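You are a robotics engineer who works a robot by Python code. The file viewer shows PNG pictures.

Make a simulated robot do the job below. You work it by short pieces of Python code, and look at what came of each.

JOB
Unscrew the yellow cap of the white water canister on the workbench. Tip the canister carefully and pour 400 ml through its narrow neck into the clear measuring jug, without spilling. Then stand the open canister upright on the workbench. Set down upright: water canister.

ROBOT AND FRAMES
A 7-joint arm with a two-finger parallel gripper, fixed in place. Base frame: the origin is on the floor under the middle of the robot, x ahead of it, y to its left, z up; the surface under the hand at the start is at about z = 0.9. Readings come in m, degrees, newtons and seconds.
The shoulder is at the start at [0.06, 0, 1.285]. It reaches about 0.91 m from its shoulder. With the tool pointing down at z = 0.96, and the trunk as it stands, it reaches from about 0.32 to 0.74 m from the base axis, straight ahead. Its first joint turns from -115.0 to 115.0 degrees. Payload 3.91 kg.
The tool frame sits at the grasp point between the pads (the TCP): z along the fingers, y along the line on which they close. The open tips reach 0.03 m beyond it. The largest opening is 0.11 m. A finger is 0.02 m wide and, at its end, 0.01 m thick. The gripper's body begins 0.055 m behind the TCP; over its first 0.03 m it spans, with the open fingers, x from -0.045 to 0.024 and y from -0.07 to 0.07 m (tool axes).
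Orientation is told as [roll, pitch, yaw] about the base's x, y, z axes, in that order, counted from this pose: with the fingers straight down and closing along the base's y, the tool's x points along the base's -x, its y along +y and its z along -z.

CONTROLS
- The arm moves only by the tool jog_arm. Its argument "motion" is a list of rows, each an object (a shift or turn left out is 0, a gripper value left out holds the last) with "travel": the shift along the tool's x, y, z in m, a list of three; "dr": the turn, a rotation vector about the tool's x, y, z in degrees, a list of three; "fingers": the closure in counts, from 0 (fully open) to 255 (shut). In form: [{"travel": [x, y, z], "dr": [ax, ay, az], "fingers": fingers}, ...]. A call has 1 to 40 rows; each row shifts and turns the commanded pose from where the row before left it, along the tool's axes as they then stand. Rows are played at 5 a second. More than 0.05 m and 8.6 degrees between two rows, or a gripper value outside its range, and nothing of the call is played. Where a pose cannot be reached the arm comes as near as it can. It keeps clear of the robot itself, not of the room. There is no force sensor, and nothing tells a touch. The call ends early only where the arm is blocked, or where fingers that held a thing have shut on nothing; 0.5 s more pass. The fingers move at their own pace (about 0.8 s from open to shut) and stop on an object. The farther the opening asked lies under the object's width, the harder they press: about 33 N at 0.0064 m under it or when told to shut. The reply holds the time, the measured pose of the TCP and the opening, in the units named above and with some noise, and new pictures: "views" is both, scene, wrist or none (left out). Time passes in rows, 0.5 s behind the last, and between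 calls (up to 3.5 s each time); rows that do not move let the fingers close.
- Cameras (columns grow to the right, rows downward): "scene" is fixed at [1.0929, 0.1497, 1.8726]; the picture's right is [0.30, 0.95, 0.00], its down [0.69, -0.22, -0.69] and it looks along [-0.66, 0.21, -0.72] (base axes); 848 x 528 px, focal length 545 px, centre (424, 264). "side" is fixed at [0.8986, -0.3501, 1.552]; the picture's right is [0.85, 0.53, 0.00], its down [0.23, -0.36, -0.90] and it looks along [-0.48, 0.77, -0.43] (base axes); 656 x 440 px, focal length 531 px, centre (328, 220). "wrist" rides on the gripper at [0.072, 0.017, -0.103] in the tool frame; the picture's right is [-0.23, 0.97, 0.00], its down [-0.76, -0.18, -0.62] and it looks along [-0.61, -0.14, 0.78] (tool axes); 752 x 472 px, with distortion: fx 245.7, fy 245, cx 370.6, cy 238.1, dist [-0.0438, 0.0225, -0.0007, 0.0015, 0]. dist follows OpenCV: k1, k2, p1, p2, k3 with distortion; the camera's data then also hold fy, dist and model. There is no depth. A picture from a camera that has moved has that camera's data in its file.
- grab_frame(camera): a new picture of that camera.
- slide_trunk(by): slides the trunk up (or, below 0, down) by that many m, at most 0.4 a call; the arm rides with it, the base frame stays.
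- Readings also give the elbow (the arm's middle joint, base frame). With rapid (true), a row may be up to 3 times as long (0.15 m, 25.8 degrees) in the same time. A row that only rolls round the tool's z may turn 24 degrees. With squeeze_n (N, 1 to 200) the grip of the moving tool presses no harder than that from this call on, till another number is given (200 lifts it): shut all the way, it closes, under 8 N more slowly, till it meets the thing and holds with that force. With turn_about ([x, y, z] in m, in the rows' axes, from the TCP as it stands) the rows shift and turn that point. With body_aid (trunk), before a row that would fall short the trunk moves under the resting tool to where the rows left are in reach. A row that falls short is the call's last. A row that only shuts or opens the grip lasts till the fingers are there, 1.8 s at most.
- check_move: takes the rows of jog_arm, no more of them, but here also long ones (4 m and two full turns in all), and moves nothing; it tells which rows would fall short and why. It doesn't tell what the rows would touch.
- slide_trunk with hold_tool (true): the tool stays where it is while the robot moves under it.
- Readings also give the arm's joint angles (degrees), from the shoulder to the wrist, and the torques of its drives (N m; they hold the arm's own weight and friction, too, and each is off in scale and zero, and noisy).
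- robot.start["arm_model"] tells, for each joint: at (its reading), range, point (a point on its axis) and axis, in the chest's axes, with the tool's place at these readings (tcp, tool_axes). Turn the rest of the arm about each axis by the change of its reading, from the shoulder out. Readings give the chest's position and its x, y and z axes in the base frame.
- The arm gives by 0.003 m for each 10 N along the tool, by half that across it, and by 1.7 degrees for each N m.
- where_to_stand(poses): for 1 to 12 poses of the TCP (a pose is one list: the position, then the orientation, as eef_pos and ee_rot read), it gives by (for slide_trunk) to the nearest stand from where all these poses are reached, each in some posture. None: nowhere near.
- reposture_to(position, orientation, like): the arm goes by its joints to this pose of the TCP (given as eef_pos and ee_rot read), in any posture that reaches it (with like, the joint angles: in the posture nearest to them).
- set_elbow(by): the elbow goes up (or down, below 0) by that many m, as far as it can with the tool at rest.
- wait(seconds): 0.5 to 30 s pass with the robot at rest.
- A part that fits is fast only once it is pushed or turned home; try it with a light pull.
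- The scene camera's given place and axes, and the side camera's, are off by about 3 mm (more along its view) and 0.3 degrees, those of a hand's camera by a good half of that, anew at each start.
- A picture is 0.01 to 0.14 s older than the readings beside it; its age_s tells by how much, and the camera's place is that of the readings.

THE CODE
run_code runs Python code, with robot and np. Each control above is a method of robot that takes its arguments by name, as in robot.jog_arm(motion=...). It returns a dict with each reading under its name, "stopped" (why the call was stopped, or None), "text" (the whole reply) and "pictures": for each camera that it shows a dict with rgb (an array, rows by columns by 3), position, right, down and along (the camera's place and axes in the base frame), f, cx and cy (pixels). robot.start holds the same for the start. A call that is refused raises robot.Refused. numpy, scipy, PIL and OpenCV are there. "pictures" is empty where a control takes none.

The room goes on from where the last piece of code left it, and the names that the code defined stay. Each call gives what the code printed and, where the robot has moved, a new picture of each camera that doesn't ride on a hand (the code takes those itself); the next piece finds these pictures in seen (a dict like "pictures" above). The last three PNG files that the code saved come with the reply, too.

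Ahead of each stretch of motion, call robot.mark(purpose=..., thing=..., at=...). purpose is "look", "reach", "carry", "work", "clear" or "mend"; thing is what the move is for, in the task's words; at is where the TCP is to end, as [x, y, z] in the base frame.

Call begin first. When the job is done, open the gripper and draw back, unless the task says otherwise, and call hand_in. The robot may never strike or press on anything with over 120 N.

Request:
begin()

```text
The code runs in /workdir/runs/start0.
t: 0.0
eef_pos: [0.0377, 0.5018, 1.3503]
ee_rot: [-0.1, 0.0, 0.1]
width: 0.1098
joint angles: [-86.9, 25.0, 8.4, 84.3, -3.7, 71.0, 95.7]
joint torques: [0.1, -10.71, -0.19, -10.44, -0.09, -0.02, -0.07]
elbow: [0.063, 0.1972, 1.6193]
trunk travel left (down, up): [-0.87, 0.12]
chest position: [0.0002, -0.0002, 1.2846]
chest axes: [[1.0, 0.0002, -0.0001], [-0.0002, 1.0, -0.0001], [0.0001, 0.0001, 1.0]]
at 0 s; pictures: scene, side
```

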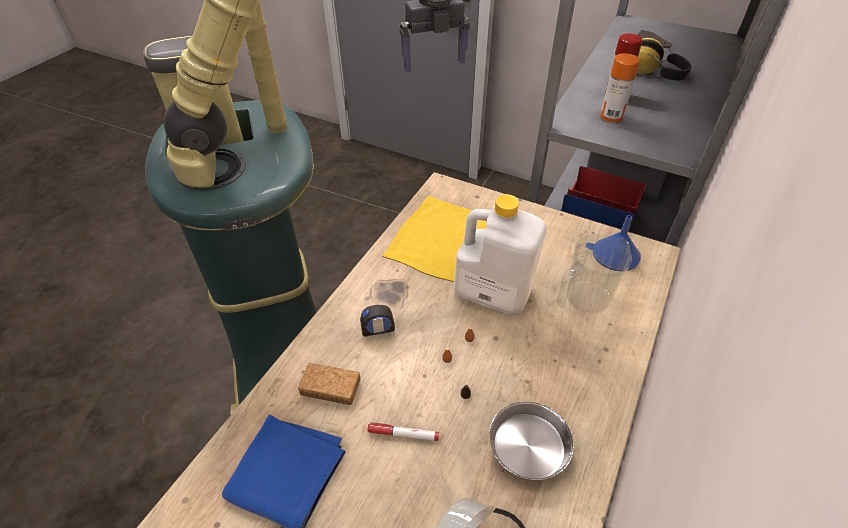

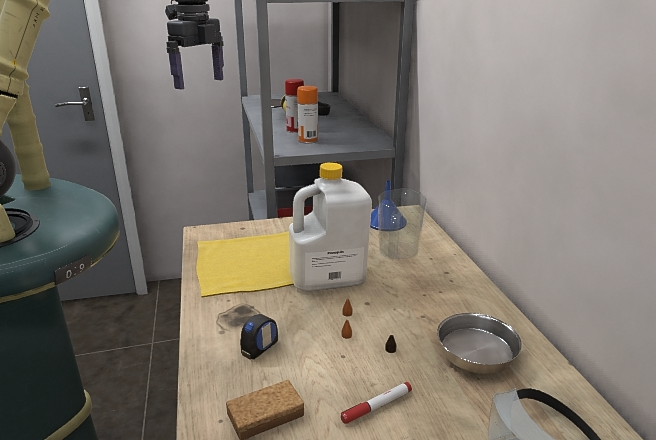

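```python
import numpy as np, cv2
from PIL import Image
s=robot.start
print(s.keys())
for k,v in s.items():
    if k not in('pictures',): print(k,v)
for c,p in s['pictures'].items():
    print(c,{k:(v if k!='rgb' else v.shape) for k,v in p.items()})
def crop(p,box,sc,name):
    im=Image.fromarray(p['rgb'] if isinstance(p,dict) else p).crop(box)
    im=im.resize((int(im.width*sc),int(im.height*sc)),Image.BICUBIC); im.save(name)
crop(s['pictures']['scene'],(430,180,670,340),5,'a.png')
crop(s['pictures']['side'],(270,150,450,310),6,'b.png')
w=robot.grab_frame(camera='wrist')
print(w.keys())
print({k:(v if k!='rgb' else v.shape) for k,v in w['pictures']['wrist'].items()})
Image.fromarray(w['pictures']['wrist']['rgb']).save('c.png')
```

```text
dict_keys(['stopped', 'text', 't', 'eef_pos', 'ee_rot', 'width', 'joint angles', 'joint torques', 'elbow', 'trunk travel left (down, up)', 'chest position', 'chest axes', 'pictures', 'arm_model'])
stopped None
text t: 0.0
eef_pos: [0.0377, 0.5018, 1.3503]
ee_rot: [-0.1, 0.0, 0.1]
width: 0.1098
joint angles: [-86.9, 25.0, 8.4, 84.3, -3.7, 71.0, 95.7]
joint torques: [0.1, -10.71, -0.19, -10.44, -0.09, -0.02, -0.07]
elbow: [0.063, 0.1972, 1.6193]
trunk travel left (down, up): [-0.87, 0.12]
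chest position: [0.0002, -0.0002, 1.2846]
chest axes: [[1.0, 0.0002, -0.0001], [-0.0002, 1.0, -0.0001], [0.0001, 0.0001, 1.0]]
t 0.0
eef_pos [0.0377, 0.5018, 1.3503]
ee_rot [-0.1, 0.0, 0.1]
width 0.1098
joint angles [-86.9, 25.0, 8.4, 84.3, -3.7, 71.0, 95.7]
joint torques [0.1, -10.71, -0.19, -10.44, -0.09, -0.02, -0.07]
elbow [0.063, 0.1972, 1.6193]
trunk travel left (down, up) [-0.87, 0.12]
chest position [0.0002, -0.0002, 1.2846]
chest axes [[1.0, 0.0002, -0.0001], [-0.0002, 1.0, -0.0001], [0.0001, 0.0001, 1.0]]
arm_model {'at': [-86.93, 24.99, 8.35, 84.28, -3.73, 71.0, 95.72], 'range': [[-112.0, 112.0], [-18.0, 155.0], [-147.0, 147.0], [2.0, 147.0], [-164.0, 164.0], [-115.0, 115.0], [-172.0, 172.0]], 'point': [[0.0599, -0.0002, -0.0998], [0.0599, -0.0002, 0.0002], [0.0625, 0.049, 0.1059], [0.065, 0.1975, 0.3367], [0.0568, 0.3037, 0.3397], [0.0369, 0.503, 0.2707], [0.0369, 0.503, 0.2007]], 'axis': [[0.0001, 0.0001, -1.0], [-0.9986, 0.0536, -0.0001], [0.0226, 0.4217, 0.9065], [-0.995, -0.0785, 0.0613], [-0.0942, 0.9408, -0.3255], [-0.995, -0.0997, -0.0002], [0.0002, 0.0001, -1.0]], 'slides': [False, False, False, False, False, False, False], 'tcp': [0.0369, 0.503, 0.0657], 'tool_axes': [[-1.0, 0.0, -0.0002], [0.0, 1.0, 0.0001], [0.0002, 0.0001, -1.0]]}
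scene {'position': array([1.0929, 0.1497, 1.8726]), 'right': array([0.2992, 0.9542, 0.    ]), 'down': array([ 0.6901, -0.2164, -0.6907]), 'along': array([-0.659 ,  0.2066, -0.7232]), 'f': 545.2, 'cx': 424.0, 'cy': 264.0, 'age_s': 0.103, 'rgb': (528, 848, 3)}
wrist {'position': array([-0.0345,  0.5197,  1.4519]), 'right': array([ 2.265e-01,  9.740e-01, -5.000e-04]), 'down': array([ 0.7614, -0.1767,  0.6238]), 'along': array([ 0.6075, -0.1416, -0.7816]), 'f': 245.7, 'cx': 370.6, 'cy': 238.1, 'fy': 245.0, 'dist': array([-0.0438,  0.0225, -0.0007,  0.0015,  0.    ]), 'model': 'radial', 'age_s': 0.113, 'rgb': (472, 752, 3)}
side {'position': array([ 0.8986, -0.3501,  1.552 ]), 'right': array([0.8483, 0.5295, 0.    ]), 'down': array([ 0.2278, -0.365 , -0.9027]), 'along': array([-0.478 ,  0.7658, -0.4302]), 'f': 530.6, 'cx': 328.0, 'cy': 220.0, 'age_s': 0.105, 'rgb': (440, 656, 3)}
dict_keys(['stopped', 'text', 'taken', 'pictures'])
{'position': array([-0.0345,  0.5197,  1.4519]), 'right': array([ 2.265e-01,  9.740e-01, -5.000e-04]), 'down': array([ 0.7614, -0.1767,  0.6238]), 'along': array([ 0.6075, -0.1416, -0.7816]), 'f': 245.7, 'cx': 370.6, 'cy': 238.1, 'fy': 245.0, 'dist': array([-0.0438,  0.0225, -0.0007,  0.0015,  0.    ]), 'model': 'radial', 'age_s': 0.113, 'rgb': (472, 752, 3)}
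at 0 s; pictures: a.png, b.png, c.png
```

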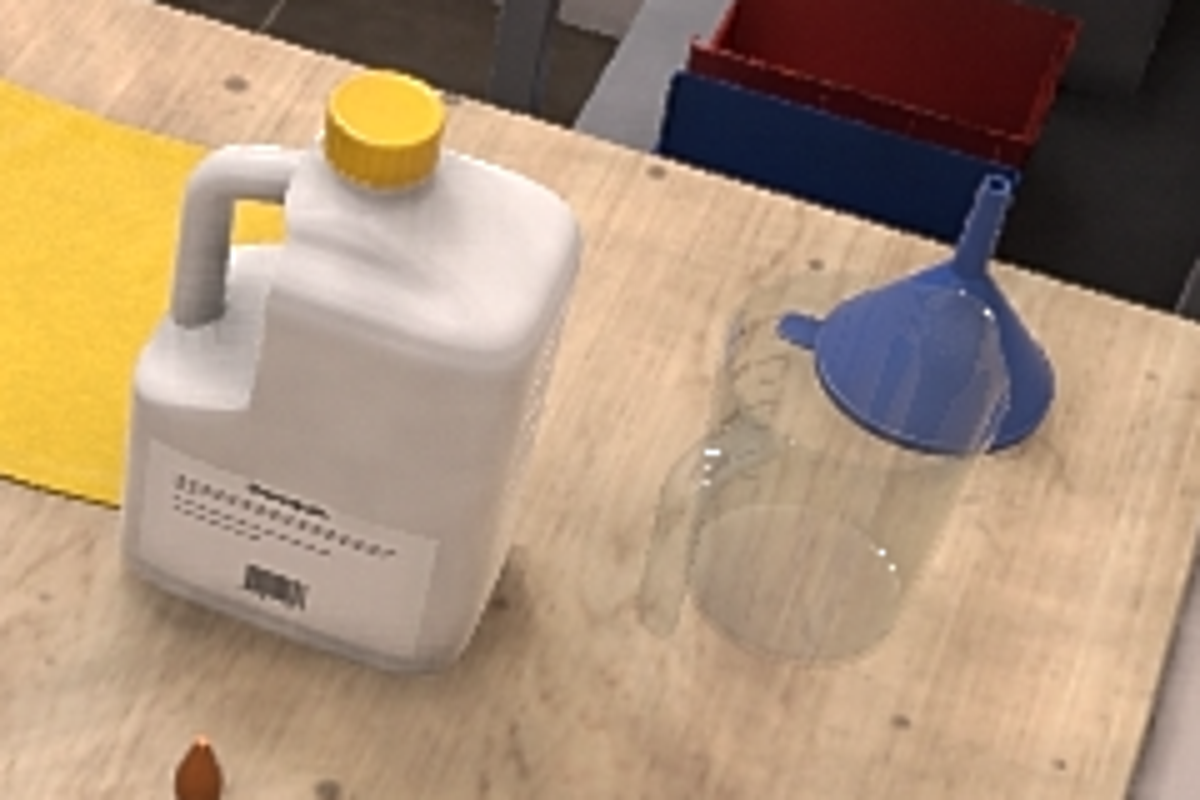

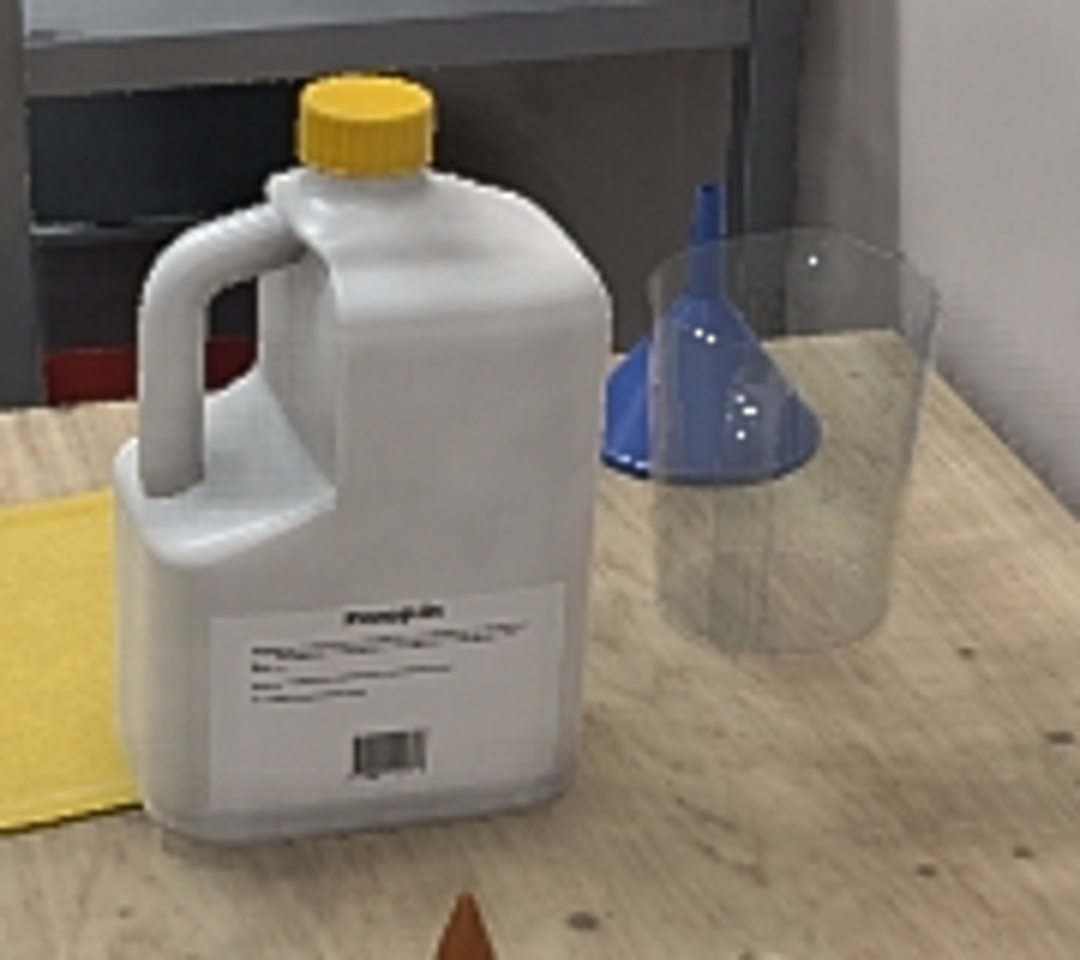

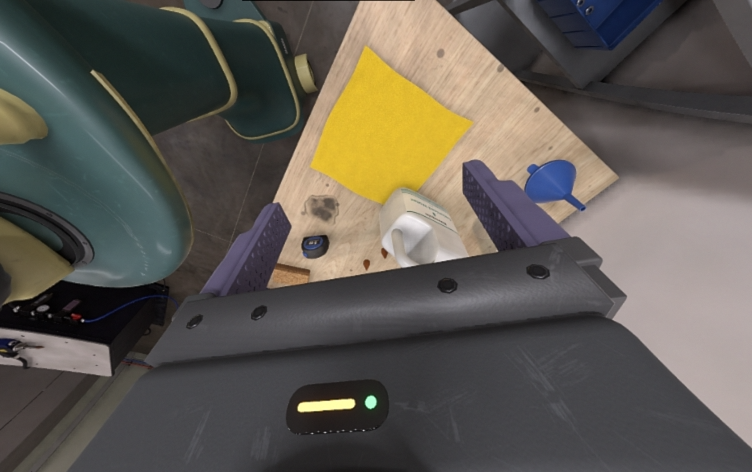

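```python
from scipy.spatial.transform import Rotation as Rot
from scipy.optimize import least_squares
def avg(cam,n=8):
    ps=[robot.grab_frame(camera=cam)['pictures'][cam] for _ in range(n)]
    p=dict(ps[-1]); p['f32']=np.mean([q['rgb'].astype(np.float32) for q in ps],0); p['rgb']=np.clip(p['f32']+.5,0,255).astype(np.uint8)
    for k in('position','right','down','along'): p[k]=np.mean([q[k] for q in ps],0)
    return p
def K(p): return np.array([[p['f'],0,p['cx']],[0,p.get('fy',p['f']),p['cy']],[0,0,1.]])
def RC(p): return np.array([p['right'],p['down'],p['along']])
def ray(p,uv):
    d=p.get('dist',np.zeros(5))
    x=cv2.undistortPoints(np.array([[uv]],float),K(p),np.array(d,float))[0,0]
    r=RC(p).T@np.array([x[0],x[1],1]); return r/np.linalg.norm(r)
def proj(p,X):
    X=np.atleast_2d(X).astype(float); Xc=(X-p['position'])@RC(p).T
    uv,_=cv2.projectPoints(Xc,np.zeros(3),np.zeros(3),K(p),np.array(p.get('dist',np.zeros(5)),float))
    return uv[:,0]
def onz(p,uv,z):
    r=ray(p,uv); return p['position']+r*(z-p['position'][2])/r[2]
def tri(*obs):
    A=np.zeros((3,3));b=np.zeros(3)
    for p,uv in obs:
        r=ray(p,uv);M=np.eye(3)-np.outer(r,r);A+=M;b+=M@p['position']
    X=np.linalg.solve(A,b)
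    return X,[np.round(proj(p,X)[0]-uv,1) for p,uv in obs]
np.set_printoptions(precision=4,suppress=True,linewidth=150)
SC=avg('scene',12);SD=avg('side',12);W0=avg('wrist',6)
a=lambda x,y:(430+x/5-.5,180+y/5-.5)
b=lambda x,y:(270+x/6-.5,150+y/6-.5)
print('cap top',tri((SC,a(386,110)),(SD,b(367,95))))
print('funnel tip',tri((SC,a(996,184)),(SD,b(709,187))))
print('barcode',tri((SC,a(275,587)),(SD,b(389,752))))
print('cone',tri((SC,a(202,740)),(SD,b(466,892))))
print('table corner',tri((SC,(435,173)),(SD,(183,226))))
print('knot',tri((SC,a(901,721)),(SD,b(1060,738))))
crop(SC,(550,210,660,320),9,'a.png')
crop(SD,(360,170,440,270),10,'b.png')
crop(W0,(340,140,620,300),4,'c.png')
```

```text
cap top (array([0.3379, 0.5594, 1.1713]), [array([-0.1, -0.2]), array([0.1, 0.1])])
funnel tip (array([0.3116, 0.9015, 1.0189]), [array([0.1, 0.2]), array([-0.1, -0.2])])
barcode (array([0.3743, 0.5177, 0.933 ]), [array([-0.1, -0.3]), array([0.3, 0.2])])
cone (array([0.4427, 0.4568, 0.93  ]), [array([-0.1, -0.4]), array([0.3, 0.3])])
table corner (array([-0.1558,  0.5735,  0.8901]), [array([-0.7, -1.4]), array([1.2, 1.2])])
knot (array([0.5258, 0.7687, 0.8817]), [array([ 2.7, 11.5]), array([-7.4, -7.7])])
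at 0 s; pictures: a.png, b.png, c.png
```

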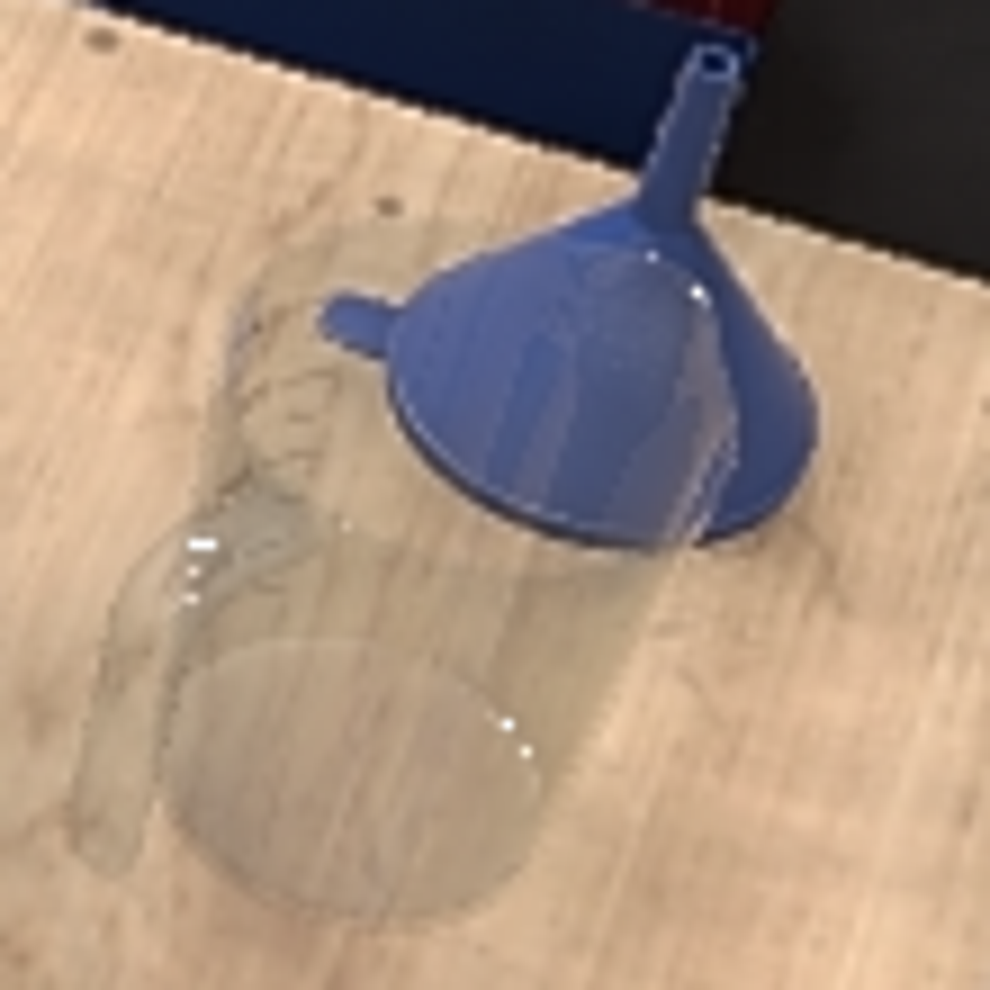

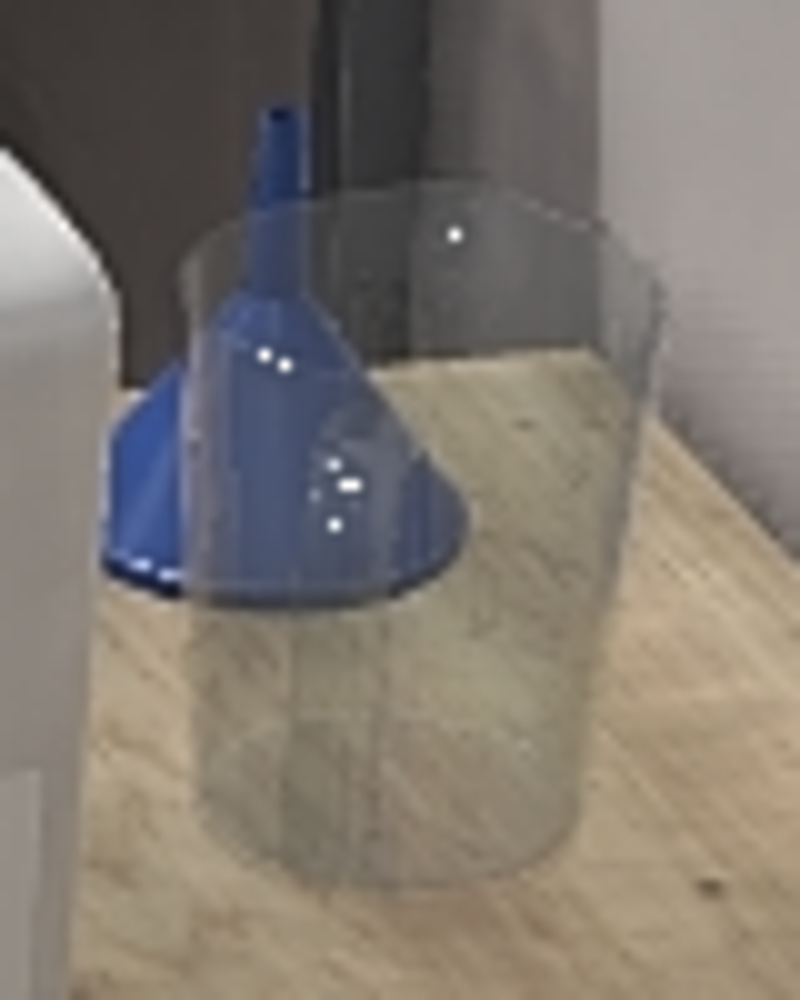

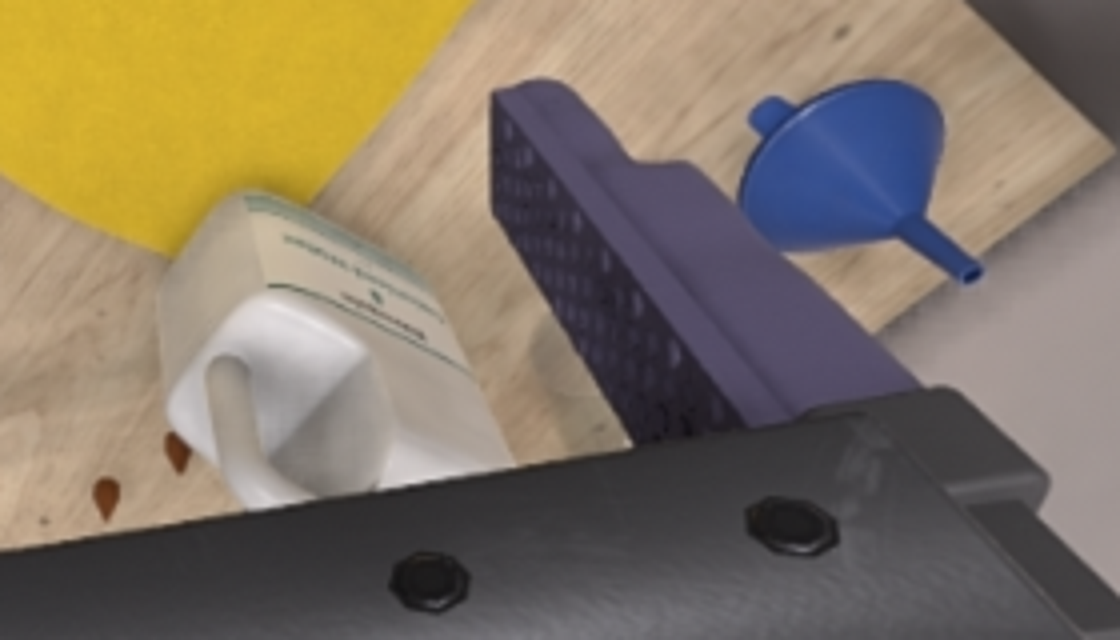

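```python
def topview(p,z,x0=-.25,x1=1.0,y0=-.1,y1=1.1,res=.00125):
    xs=np.arange(x0,x1,res);ys=np.arange(y1,y0,-res)
    X,Y=np.meshgrid(xs,ys);P=np.stack([X.ravel(),Y.ravel(),np.full(X.size,z)],1)
    Xc=(P-p['position'])@RC(p).T
    uv=(Xc[:,:2]/Xc[:,2:]*p['f']+[p['cx']-.5,p['cy']-.5]).astype(np.float32).reshape(X.shape+(2,))
    im=cv2.remap(p['rgb'],uv[...,0],uv[...,1],cv2.INTER_CUBIC)
    for x in np.arange(np.ceil(x0*10)/10,x1,.1):
        u=int((x-x0)/res);cv2.line(im,(u,0),(u,im.shape[0]),(0,255,255),1);cv2.putText(im,'%.1f'%x,(u+2,12),0,.45,(255,0,0))
    for y in np.arange(np.ceil(y0*10)/10,y1,.1):
        v=int((y1-y)/res);cv2.line(im,(0,v),(im.shape[1],v),(0,255,255),1);cv2.putText(im,'%.1f'%y,(2,v-2),0,.45,(255,0,0))
    return im
Image.fromarray(topview(SC,.9)).save('a.png')
crop(SC,(445,185,555,320),8,'b.png')
crop(SD,(280,155,380,300),8,'c.png')
```

```text
at 0 s; pictures: a.png, b.png, c.png
```

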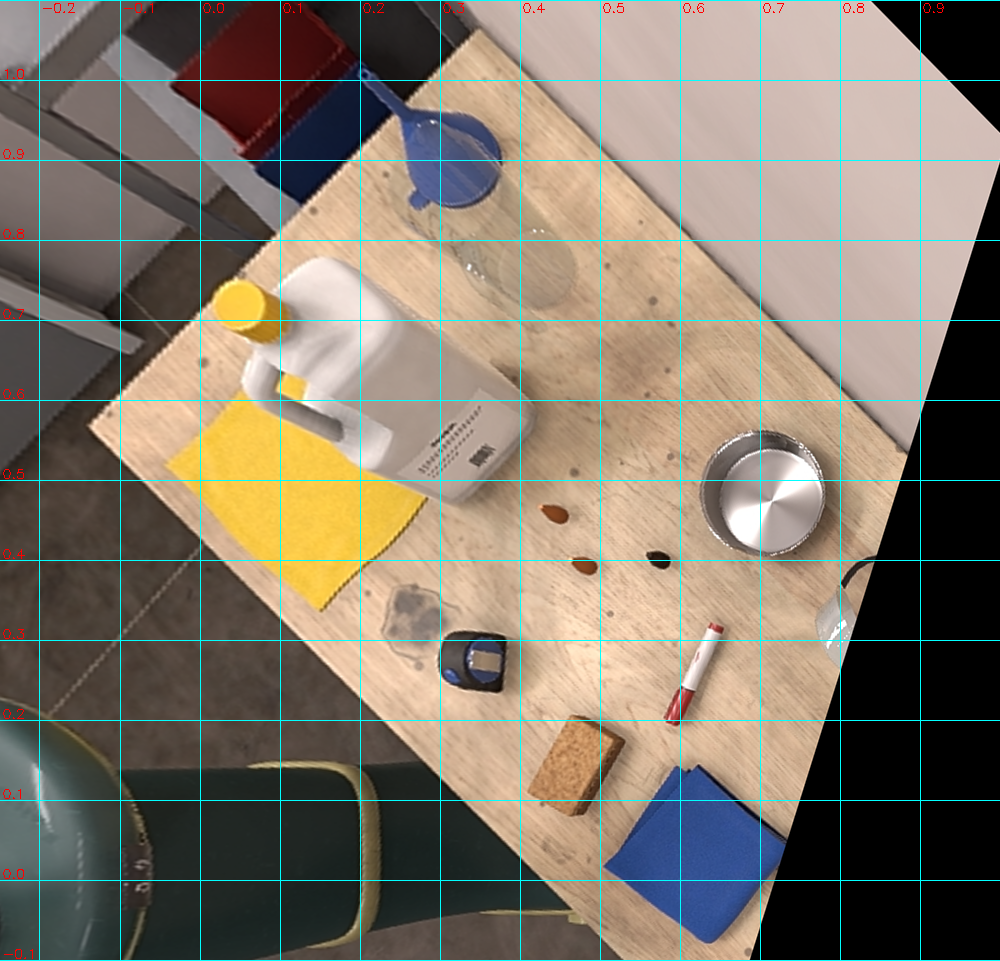

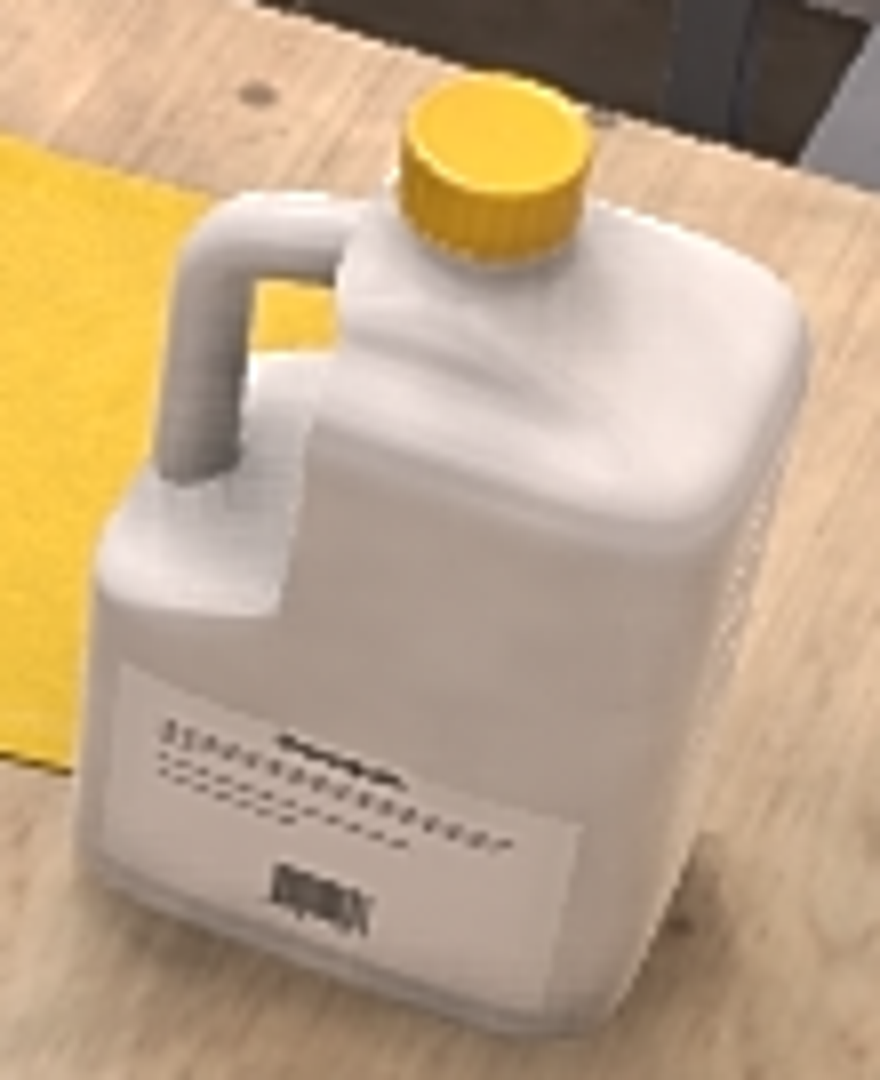

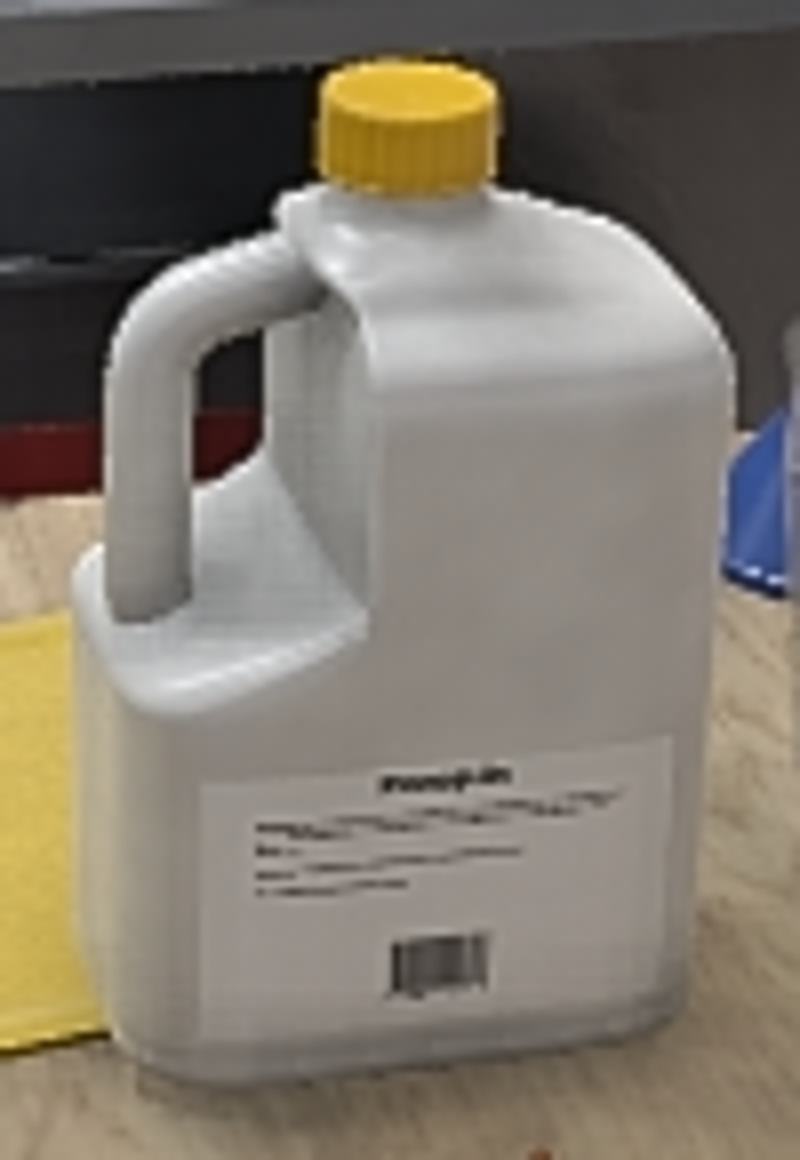

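```python
a=lambda x,y:np.array((445+x/8,185+y/8))
b=lambda x,y:np.array((280+x/8,155+y/8))
pts={
'cap':(a(497,138),b(410,90)),
'labTL':(a(120,660),b(203,783)),
'labTR':(a(582,825),b(673,735)),
'labBR':(a(547,1012),b(658,990)),
'labBL':(a(104,865),b(200,1043)),
'notch':(a(277,612),b(366,625)),
'barcode':(a(320,900),b(440,964)),
'title':(a(342,762),b(445,780)),
'handlebase':(a(198,458),b(150,603)),
}
for k,(u,v) in pts.items(): print(k,tri((SC,u),(SD,v)))
# table knots
print(tri((SC,(600,361)),(SD,(462,289))))
print(tri((SC,(430+901/5,180+721/5)),(SD,(360+71,170+88.7))))
# handle vertical axis: intersect vertical planes
def vline(obs):
    A=[];B=[]
    for p,uv in obs:
        r=ray(p,uv);n=np.array([-r[1],r[0]]);n/=np.linalg.norm(n);A.append(n);B.append(n@p['position'][:2])
    x=np.linalg.lstsq(np.array(A),np.array(B),rcond=None)[0];return x,np.array(A)@x-B
print(vline([(SC,a(199,440)),(SC,a(212,310)),(SD,b(149,580)),(SD,b(149,400))]))
print('handle dia',(193-105)/8/530.6*np.dot(np.array([.29,.5,1.08])-SD['position'],SD['along']))
print('cap dia',(499-319)/8/530.6*np.dot(np.array([.338,.56,1.16])-SD['position'],SD['along']))
```

```text
cap (array([0.3385, 0.5604, 1.1692]), [array([-0. , -0.1]), array([0., 0.])])
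labTL (array([0.3281, 0.4726, 0.9967]), [array([-0.1, -0.2]), array([0.2, 0.1])])
labTR (array([0.418 , 0.5718, 0.9917]), [array([-0.1, -0.2]), array([0.1, 0.1])])
labBR (array([0.4146, 0.5741, 0.9068]), [array([-0.1, -0.1]), array([0.1, 0.1])])
labBL (array([0.328 , 0.4712, 0.9134]), [array([-0.4, -1. ]), array([0.8, 0.8])])
notch (array([0.3616, 0.5024, 1.0403]), [array([-0.2, -0.4]), array([0.3, 0.3])])
barcode (array([0.3752, 0.5187, 0.9312]), [array([-0.1, -0.2]), array([0.2, 0.2])])
title (array([0.3756, 0.52  , 0.9893]), [array([-0.1, -0.2]), array([0.2, 0.1])])
handlebase (array([0.2853, 0.5101, 1.0237]), [array([-0.1, -0.1]), array([0.1, 0.1])])
(array([0.5973, 0.6996, 0.8858]), [array([1.8, 7.2]), array([-5. , -4.7])])
(array([0.5018, 0.7753, 0.889 ]), [array([0. , 0.1]), array([-0.1, -0.1])])
(array([0.2856, 0.5103]), array([-0.0003,  0.0003, -0.0006,  0.0006]))
handle dia 0.02373669351677346
cap dia 0.048068403788164335
at 0 s; pictures: none, as the robot has not moved
```

```python
from scipy.ndimage import map_coordinates, gaussian_filter
def samp(p,P,img=None):
    uv=proj(p,P); off=0.5 if 'dist' not in p else 0.5
    g=p['f32'].mean(2) if img is None else img
    return map_coordinates(g,[uv[:,1]-off,uv[:,0]-off],order=1)
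hp=lambda p:(lambda g:gaussian_filter(g,.7)-gaussian_filter(g,4))(p['f32'].mean(2))
h1,h2=hp(SC),hp(SD)
for c in [(.53,.72),(.52,.55),(.27,.33),(.55,.3),(.5,.82),(.7,.3),(.36,.41)]:
    X,Y=np.meshgrid(np.arange(-.04,.04,.002)+c[0],np.arange(-.04,.04,.002)+c[1])
    best=[]
    for z in np.arange(.87,.92,.0005):
        P=np.stack([X.ravel(),Y.ravel(),np.full(X.size,z)],1)
        best.append((np.corrcoef(samp(SC,P,h1),samp(SD,P,h2))[0,1],z))
    print(c,np.round(max(best),4))
print('shelf corner',tri((SC,(551,132)),(SD,(268,158))))
print('shelf corner2',tri((SC,(700,170)),(SD,(398,149))))
print('can orange',tri((SC,(626,59)),(SD,(307,88))))
print('finger tips',tri((SC,(407,70)),(SD,(179,88))),tri((SC,(462,62)),(SD,(218,79))))
def circ(c,r,z,n=90):
    t=np.linspace(0,2*np.pi,n);return np.stack([c[0]+r*np.cos(t),c[1]+r*np.sin(t),np.full(n,z)],1)
def overlay(p,box,sc,curves,name,gain=1,img=None):
    im=(p['f32'] if 'f32' in p else p['rgb'].astype(np.float32)) if img is None else img
    im=im[box[1]:box[3],box[0]:box[2]]
    if gain!=1: im=(im-np.median(im,(0,1)))*gain+128
    im=np.clip(cv2.resize(im,None,fx=sc,fy=sc,interpolation=cv2.INTER_CUBIC),0,255).astype(np.uint8).copy()
    for C in curves:
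        for u in (proj(p,C)-box[:2])*sc:
            if abs(u).max()<1e4: cv2.circle(im,(int(u[0]),int(u[1])),1,(255,0,0),-1)
    if name: Image.fromarray(im).save(name)
    return im
a=lambda x,y:np.array((550+x/9,210+y/9))
b=lambda x,y:np.array((360+x/10,170+y/10))
def fitcirc(obs,x0,fixz=None):
    def f(x):
        z=x[2] if fixz is None else fixz
        return [np.linalg.norm(onz(p,uv,z)[:2]-x[:2])-x[3] for p,uv in obs]
    r=least_squares(f,x0);return r.x,np.round(r.fun*1000,1)
bot=[(SC,a(*q)) for q in [(160,760),(200,665),(300,640),(420,660),(507,724),(540,800),(500,885),(400,925),(280,900),(195,840)]]+[(SD,b(*q)) for q in [(200,810),(280,868),(400,888),(520,868),(578,810),(530,745),(380,712),(250,738)]]
top=[(SC,a(*q)) for q in [(228,360),(260,270),(350,220),(450,213),(652,257),(700,295),(738,430),(690,535),(580,575),(440,568),(345,527),(260,450)]]+[(SD,b(*q)) for q in [(182,270),(240,215),(330,195),(600,225),(668,290),(265,355),(330,372)]]
print(fitcirc(bot,[.42,.76,.89,.05]));print(fitcirc(top,[.42,.76,1.03,.06]))
```

```text
(0.53, 0.72) [0.9528 0.8885]
(0.52, 0.55) [0.9395 0.8895]
(0.27, 0.33) [0.459  0.8935]
(0.55, 0.3) [0.8631 0.889 ]
(0.5, 0.82) [0.8548 0.8885]
(0.7, 0.3) [0.9111 0.889 ]
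(0.36, 0.41) [0.826  0.8895]
shelf corner (array([-0.1024,  0.9055,  1.0028]), [array([-1. , -2.4]), array([1.6, 1.7])])
shelf corner2 (array([0.2137, 1.1726, 1.021 ]), [array([0.4, 1. ]), array([-0.6, -0.6])])
can orange (array([-0.0728,  1.0767,  1.2019]), [array([0.2, 0.5]), array([-0.3, -0.4])])
finger tips (array([0.0335, 0.4434, 1.3206]), [array([-0.3, -0.6]), array([0.5, 0.5])]) (array([0.0279, 0.5696, 1.3181]), [array([-0.4, -0.9]), array([0.6, 0.7])])
(array([0.4167, 0.7671, 0.8938, 0.0485]), array([-0.1,  1.4, -0.6,  0.7,  0.7,  0.4, -0.4,  1.1,  0.3,  0.4,  1.2,  0.3, -1.2, -1.7, -0.2,  1.2, -1.1, -2.4]))
(array([0.4156, 0.7713, 1.036 , 0.0621]), array([-0.1,  0.1, -0. , -1.2,  5.3,  4.4, -4.4, -1.5,  0.1,  2.6,  2.4,  1.2, -2.2, -1.2, -1.5,  0.2, -2.4, -0.5, -1.3]))
at 0 s; pictures: none, as the robot has not moved
```

```python
R0=np.diag([-1.,1,-1])
def Rof(e): return Rot.from_euler('xyz',e,degrees=True).as_matrix()@R0
def Eof(R): return Rot.from_matrix(R@R0).as_euler('xyz',degrees=True)
def Rax(ax,deg): ax=np.array(ax,float);return Rot.from_rotvec(ax/np.linalg.norm(ax)*np.radians(deg)).as_matrix()
AM=s['arm_model'];QA=np.array(AM['at']);QR=np.array(AM['range'])
def fk(q,cz=1.2846,full=False):
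    R=np.eye(3);t=np.array([0,0,cz]);pts=[];axs=[]
    for i in range(7):
        p=np.array(AM['point'][i]);ax=np.array(AM['axis'][i])
        pts.append(R@p+t);axs.append(R@ax)
        Ri=Rax(ax,q[i]-QA[i]);t=t+R@(p-Ri@p);R=R@Ri
    P=R@np.array(AM['tcp'])+t;T=R@np.array(AM['tool_axes']).T
    return (P,T,np.array(pts),np.array(axs)) if full else (P,T)
def ik(P,R,q0,cz=1.2846):
    def f(q):
        p,T=fk(q,cz);return np.r_[(p-P)*1000,Rot.from_matrix(T@R.T).as_rotvec()*300,(q-q0)*.01]
    r=least_squares(f,np.clip(q0,QR[:,0]+.01,QR[:,1]-.01),bounds=(QR[:,0],QR[:,1]));return r.x,np.linalg.norm(r.fun[:6])
def rows_from(P,R,poses,fing=None):
    rows=[]
    for i,(p,r) in enumerate(poses):
        row={'travel':(R.T@(p-P)).tolist(),'dr':np.degrees(Rot.from_matrix(R.T@r).as_rotvec()).tolist()}
        if fing is not None:
            f=fing[i] if hasattr(fing,'__len__') else fing
            if f is not None: row['fingers']=int(round(f))
        rows.append(row);P,R=p,r
    return rows
def slerp(Ra,Rb,t): return Ra@Rot.from_rotvec(Rot.from_matrix(Ra.T@Rb).as_rotvec()*t).as_matrix()
dirv=lambda d:np.array([np.cos(np.radians(d)),np.sin(np.radians(d)),0])
Z=np.array([0,0,1.])
def Rside(fwd,tilt=0):
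    z=dirv(fwd+90);x=Z;R=np.stack([x,np.cross(z,x),z],1);return Rax(z,tilt)@R
CAP=np.array([.3385,.5604,1.1692]);HB=np.array([.2856,.5103,0]);JUG=np.array([.4165,.768,0]);ZT=.889
P0=np.array(s['eef_pos']);Rs=Rof(s['ee_rot'])
q,e=ik(CAP+[0,0,.01],Rof([0,0,-98]),np.array([-60,50,0,60,0,70,160.]));print(q,e)
print(robot.check_move(motion=rows_from(P0,Rs,[(CAP+[0,0,.06],Rof([0,0,-98])),(CAP+[0,0,.01],Rof([0,0,-98]))]))['text'])
for cz in (1.2846,1.15,1.05):
  for q0 in ([-50,60,0,80,-90,80,0],[-50,60,0,80,90,-80,0],[-50,60,0,80,90,80,0]):
    q,e=ik(HB+[0,0,1.08]-.01*dirv(135),Rside(45),np.array(q0,float),cz);print(cz,'grasp',q.round(),round(e,1))
    if e<1:
      for tilt in (0,40,80,110):
        fwd=5;R=Rside(fwd,tilt);lip=JUG+[0,0,1.07 if tilt>60 else 1.25]-.03*dirv(fwd)
        P=lip-Rax(dirv(fwd+90),tilt)@(dirv(fwd)*.091+Z*.085)-.01*dirv(fwd+90)
        q,e=ik(P,R,q,cz);print('   ',tilt,P,q.round(),round(e,1))
print(Rside(45))
```

```text
[-63.385   52.5266   0.3928  64.3392  -0.3524  63.1417 161.7764] 0.0004215625316466751
every row is in reach
1.2846 grasp [ -75.  141. -129.   88. -111.  115.  113.] 0.0
    0 [0.2968 0.7475 1.165 ] [ -88.  125. -132.   72. -144.   58.  114.] 0.0
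    40 [0.2636 0.7446 1.2434] [ -98.  114. -120.   80. -159.   67.  154.] 0.0
    80 [0.2884 0.7468 1.1449] [ -98.  111.  -99.   72. -158.   67.  172.] 0.0
    110 [0.3389 0.7512 1.1846] [ -90.   97.  -73.   61. -164.   68.  172.] 60.5
1.2846 grasp [-20.  81.  37.  88.  60.  62.  28.] 0.0
    0 [0.2968 0.7475 1.165 ] [-45.  76.  39.  72. 129.  40.  -2.] 0.0
    40 [0.2636 0.7446 1.2434] [-39.  73.  56.  80. 140.  31.  19.] 0.0
    80 [0.2884 0.7468 1.1449] [-34.  95.  73.  72. 126.  21.  46.] 0.0
    110 [0.3389 0.7512 1.1846] [-32. 103.  94.  66. 132.   3.  56.] 0.0
1.2846 grasp [-43.  73.   1.  88.  88.  90.  19.] 0.0
    0 [0.2968 0.7475 1.165 ] [-59.  70.  11.  72. 139.  53.  15.] 0.0
    40 [0.2636 0.7446 1.2434] [-52.  62.  27.  80. 140.  44.  44.] 0.0
    80 [0.2884 0.7468 1.1449] [-46.  78.  37.  72. 131.  42.  77.] 0.0
    110 [0.3389 0.7512 1.1846] [-41.  78.  45.  66. 118.  33. 115.] 0.0
1.15 grasp [  -3.   85.   73.   96. -155.  -40. -118.] 0.0
    0 [0.2968 0.7475 1.165 ] [ -32.   92.   95.   76. -163.   13. -111.] 0.0
    40 [0.2636 0.7446 1.2434] [ -34.   90.  106.   79. -142.   23.  -94.] 0.0
    80 [0.2884 0.7468 1.1449] [ -36.  108.  117.   77. -139.   23.  -78.] 0.0
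    110 [0.3389 0.7512 1.1846] [ -37.  105.  125.   68. -117.   25.  -72.] 0.0
1.15 grasp [-15.  66.  44.  96.  63.  59.  36.] 0.0
    0 [0.2968 0.7475 1.165 ] [-46.  60.  35.  76. 132.  35.   9.] 0.0
    40 [0.2636 0.7446 1.2434] [-40.  58.  54.  79. 143.  23.  31.] 0.0
    80 [0.2884 0.7468 1.1449] [-34.  77.  69.  77. 142.  20.  47.] 0.0
    110 [0.3389 0.7512 1.1846] [-32.  83.  84.  68. 151.   5.  58.] 0.0
1.15 grasp [-43.  56.   1.  96.  88.  90.  28.] 0.0
    0 [0.2968 0.7475 1.165 ] [-62.  55.   6.  76. 137.  47.  27.] 0.0
    40 [0.2636 0.7446 1.2434] [-56.  48.  21.  79. 136.  36.  60.] 0.0
    80 [0.2884 0.7468 1.1449] [-48.  61.  33.  77. 135.  38.  86.] 0.0
    110 [0.3389 0.7512 1.1846] [-41.  64.  45.  68. 118.  27. 126.] 0.0
1.05 grasp [  -2.   76.   80.   97. -153.  -40. -109.] 0.0
    0 [0.2968 0.7475 1.165 ] [ -32.   76.   88.   72. -153.   10. -103.] 0.0
    40 [0.2636 0.7446 1.2434] [ -35.   71.   94.   71. -126.   16.  -88.] 0.0
    80 [0.2884 0.7468 1.1449] [ -34.   92.  110.   75. -133.   22.  -67.] 0.0
    110 [0.3389 0.7512 1.1846] [ -37.   91.  119.   63. -108.   25.  -67.] 0.0
1.05 grasp [-13.  55.  48.  97.  65.  61.  45.] 0.0
    0 [0.2968 0.7475 1.165 ] [-47.  52.  35.  72. 126.  27.  22.] 0.0
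    40 [0.2636 0.7446 1.2434] [-40.  51.  57.  71. 135.  11.  43.] 0.0
    80 [0.2884 0.7468 1.1449] [-35.  65.  67.  75. 145.  15.  57.] 0.0
    110 [0.3389 0.7512 1.1846] [-33.  71.  80.  63. 155.  -0.  66.] 0.0
1.05 grasp [-43.  44.   0.  97.  89.  91.  38.] 0.0
    0 [0.2968 0.7475 1.165 ] [-64.  47.   2.  72. 130.  40.  40.] 0.0
    40 [0.2636 0.7446 1.2434] [-59.  41.  17.  71. 123.  28.  82.] 0.0
    80 [0.2884 0.7468 1.1449] [-51.  51.  27.  75. 130.  33. 102.] 0.0
    110 [0.3389 0.7512 1.1846] [-47.  53.  31.  63. 109.  27. 151.] 0.0
[[ 0.      0.7071 -0.7071]
 [ 0.      0.7071  0.7071]
 [ 1.      0.      0.    ]]
at 0 s; pictures: scene, side
```

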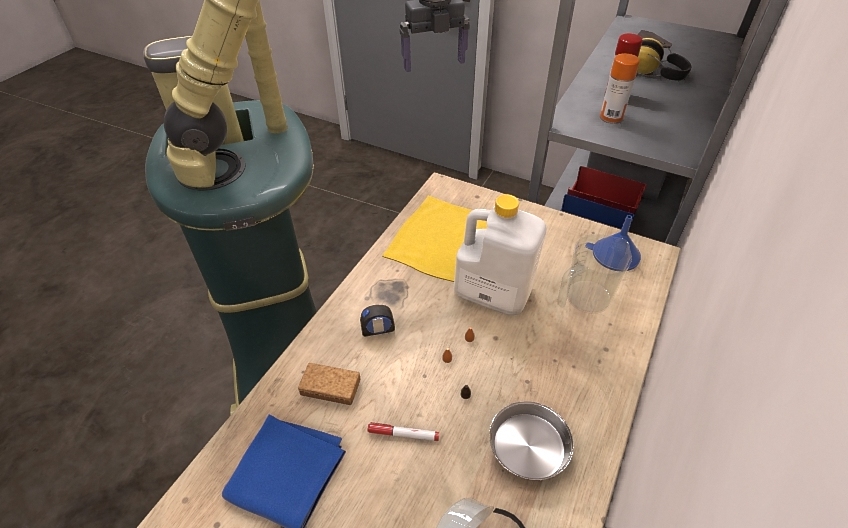

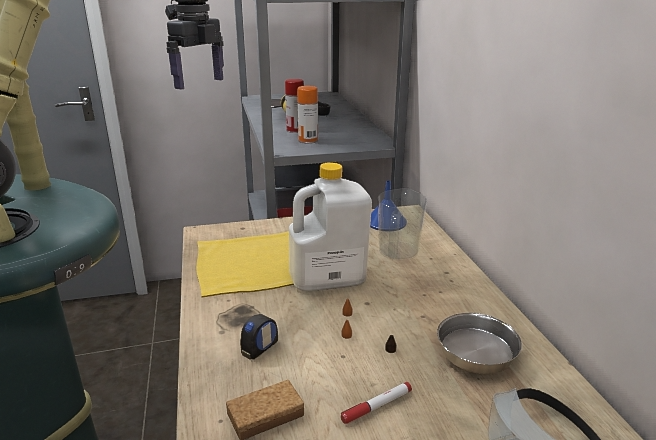

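```python
class St: pass
C=St();C.P=np.array([.0372,.5024,1.3503]);C.R=Rof([0,0,0]);C.last=s
LOG=[]
def play(poses,fing=None,show=True,**kw):
    rows=rows_from(C.P,C.R,poses,fing)
    r=robot.jog_arm(motion=rows,**kw);C.last=r;LOG.append(r)
    C.P,C.R=poses[-1][0].copy(),poses[-1][1].copy()
    if show or r['stopped']:
        print(r['text']);print('cmd',C.P,Eof(C.R).round(1),'err mm',((np.array(r['eef_pos'])-C.P)*1000).round(1),np.degrees(Rot.from_matrix(C.R.T@Rof(r['ee_rot'])).as_rotvec()).round(1))
    return r
def ease(n):
    v=np.minimum(1,np.minimum(np.arange(n)+.7,n-np.arange(n)-.3)/max(1,n*.25));return np.cumsum(v)/v.sum()
def bez(pts,t):
    pts=[np.array(p,float) for p in pts]
    while len(pts)>1: pts=[(1-t)*a+t*b for a,b in zip(pts,pts[1:])]
    return pts[0]
H=np.array([CAP[0]+.002,CAP[1]-.002,1.222])
robot.mark(purpose='reach',thing='yellow cap',at=[H[0],H[1],1.175])
poses=[(bez([C.P,[H[0]-.02,H[1],1.33],H],t),Rof([0,0,-100*t])) for t in ease(17)]
r=play(poses,fing=list(np.linspace(10,80,17)))
W1=avg('wrist',5);S1=avg('scene',5);D1=avg('side',5)
overlay(W1,(0,0,752,472),2,[circ(CAP,.024,CAP[2],40),circ(JUG,.06,1.036,40)],'a.png')
```

```text
t: 3.9
eef_pos: [0.3397, 0.5595, 1.2221]
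ee_rot: [-0.1, -0.1, -100.2]
width: 0.075
joint angles: [-70.8, 50.7, -15.9, 61.6, 13.2, 69.4, 156.0]
joint torques: [0.23, -15.42, -1.38, -9.58, -0.15, -0.09, -0.09]
elbow: [0.1751, 0.3033, 1.5018]
joints allow a turn about the tool's z of: [30.0, -360.0]
trunk travel left (down, up): [-0.87, 0.12]
chest position: [0.0002, -0.0003, 1.2845]
chest axes: [[1.0, 0.0002, 0.0], [-0.0002, 1.0, -0.0001], [0.0, 0.0001, 1.0]]
cmd [0.3405 0.5584 1.222 ] [   0.    0. -100.] err mm [-0.8  1.1  0.1] [ 0.1 -0.1  0.2]
at 4 s; pictures: scene, side, a.png
```

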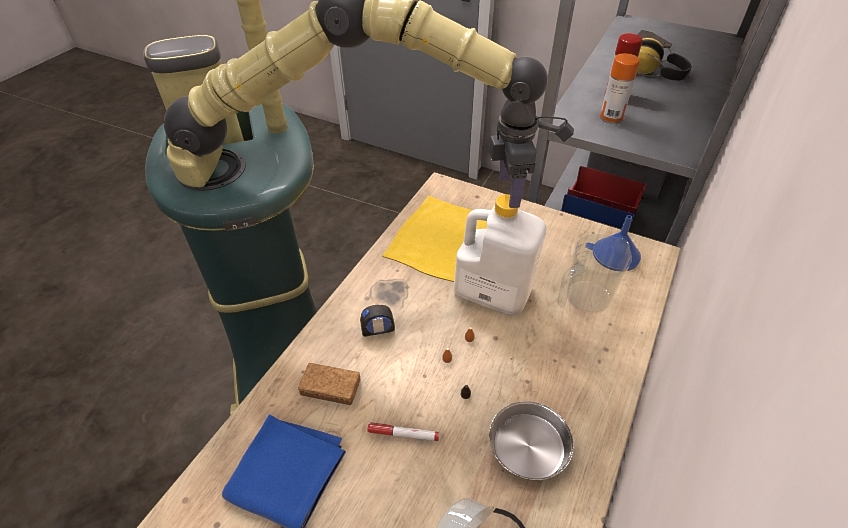

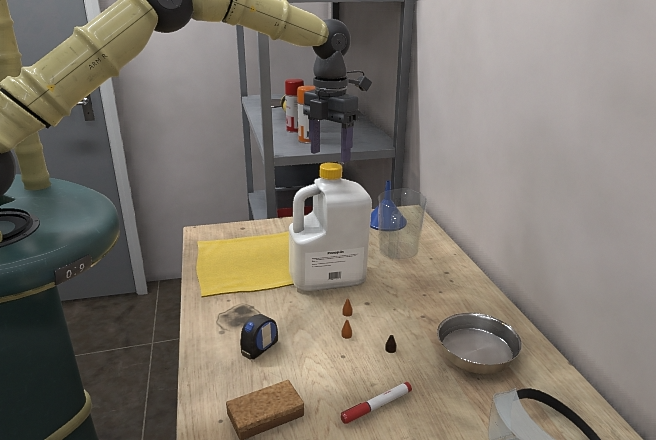

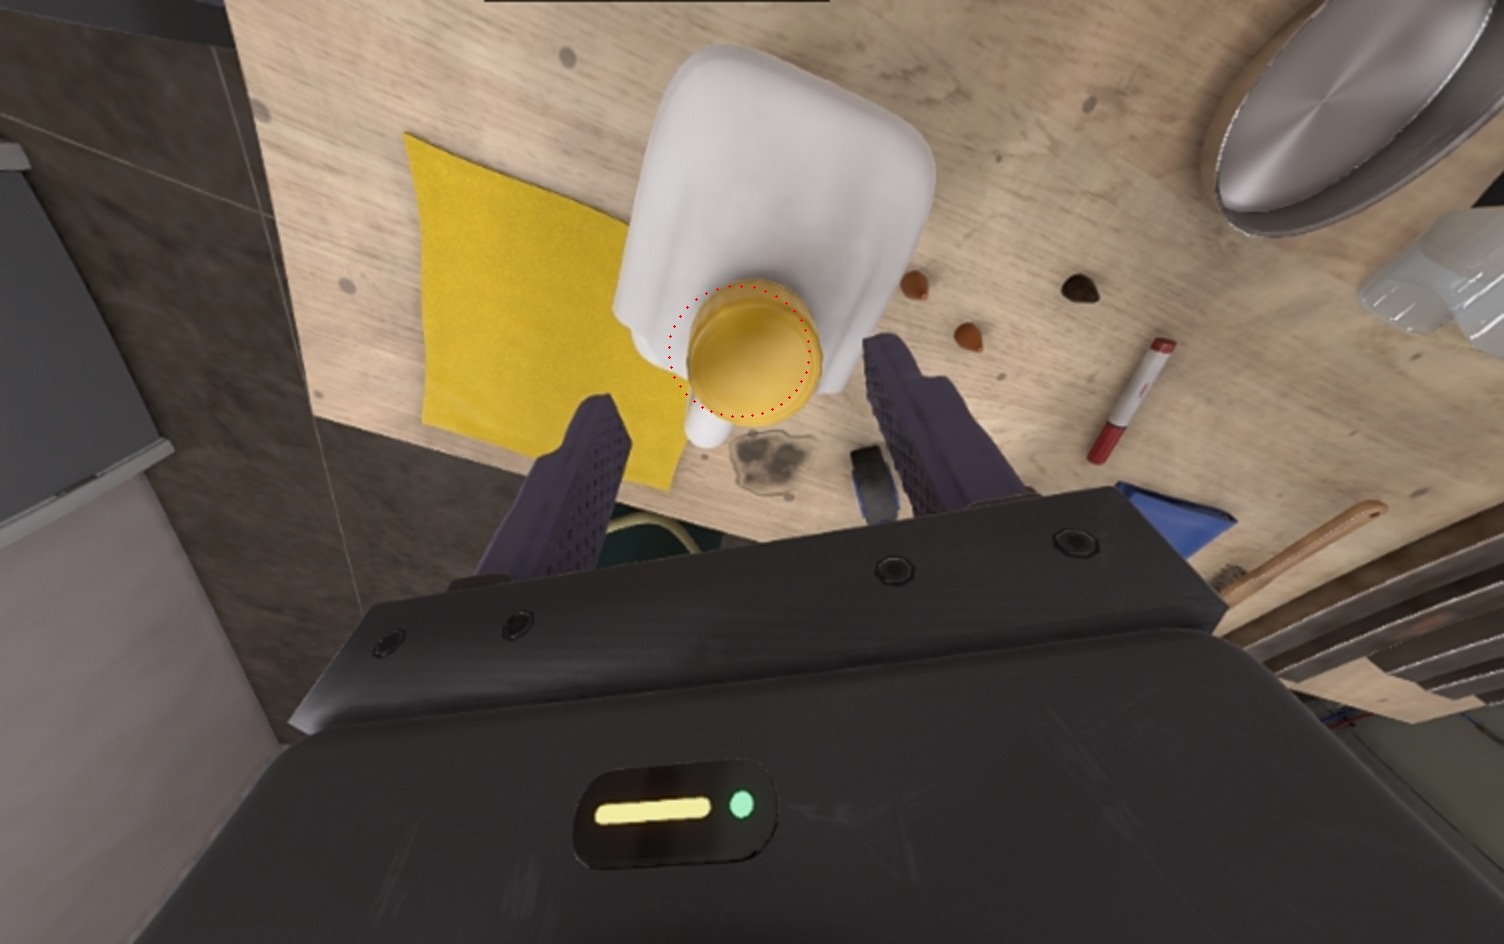

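```python
def seg(a,b,n=12): return np.linspace(a,b,n)
def fingers(r):
    P=np.array(r['eef_pos']);R=Rof(r['ee_rot']);w=r['width']/2;out=[]
    for sg in(-1,1):
        c=[(-.01,sg*w,-.055),(-.01,sg*w,.03),(.01,sg*w,.03),(.01,sg*w,-.055)]
        for a_,b_ in zip(c,c[1:]): out.append(seg(a_,b_)@R.T+P)
        c=[(-.01,sg*w,.03),(-.01,sg*(w+.01),.03),(.01,sg*(w+.01),.03),(.01,sg*w,.03)]
        for a_,b_ in zip(c,c[1:]): out.append(seg(a_,b_,6)@R.T+P)
    return out
r1=r
cv=fingers(r)+[circ(CAP,.024,CAP[2],40)]
overlay(W1,(240,120,520,300),5,cv,'a.png')
overlay(S1,(480,150,550,230),10,cv,'b.png')
overlay(D1,(295,110,370,195),10,cv,'c.png')
```

```text
at 4 s; pictures: a.png, b.png, c.png
```

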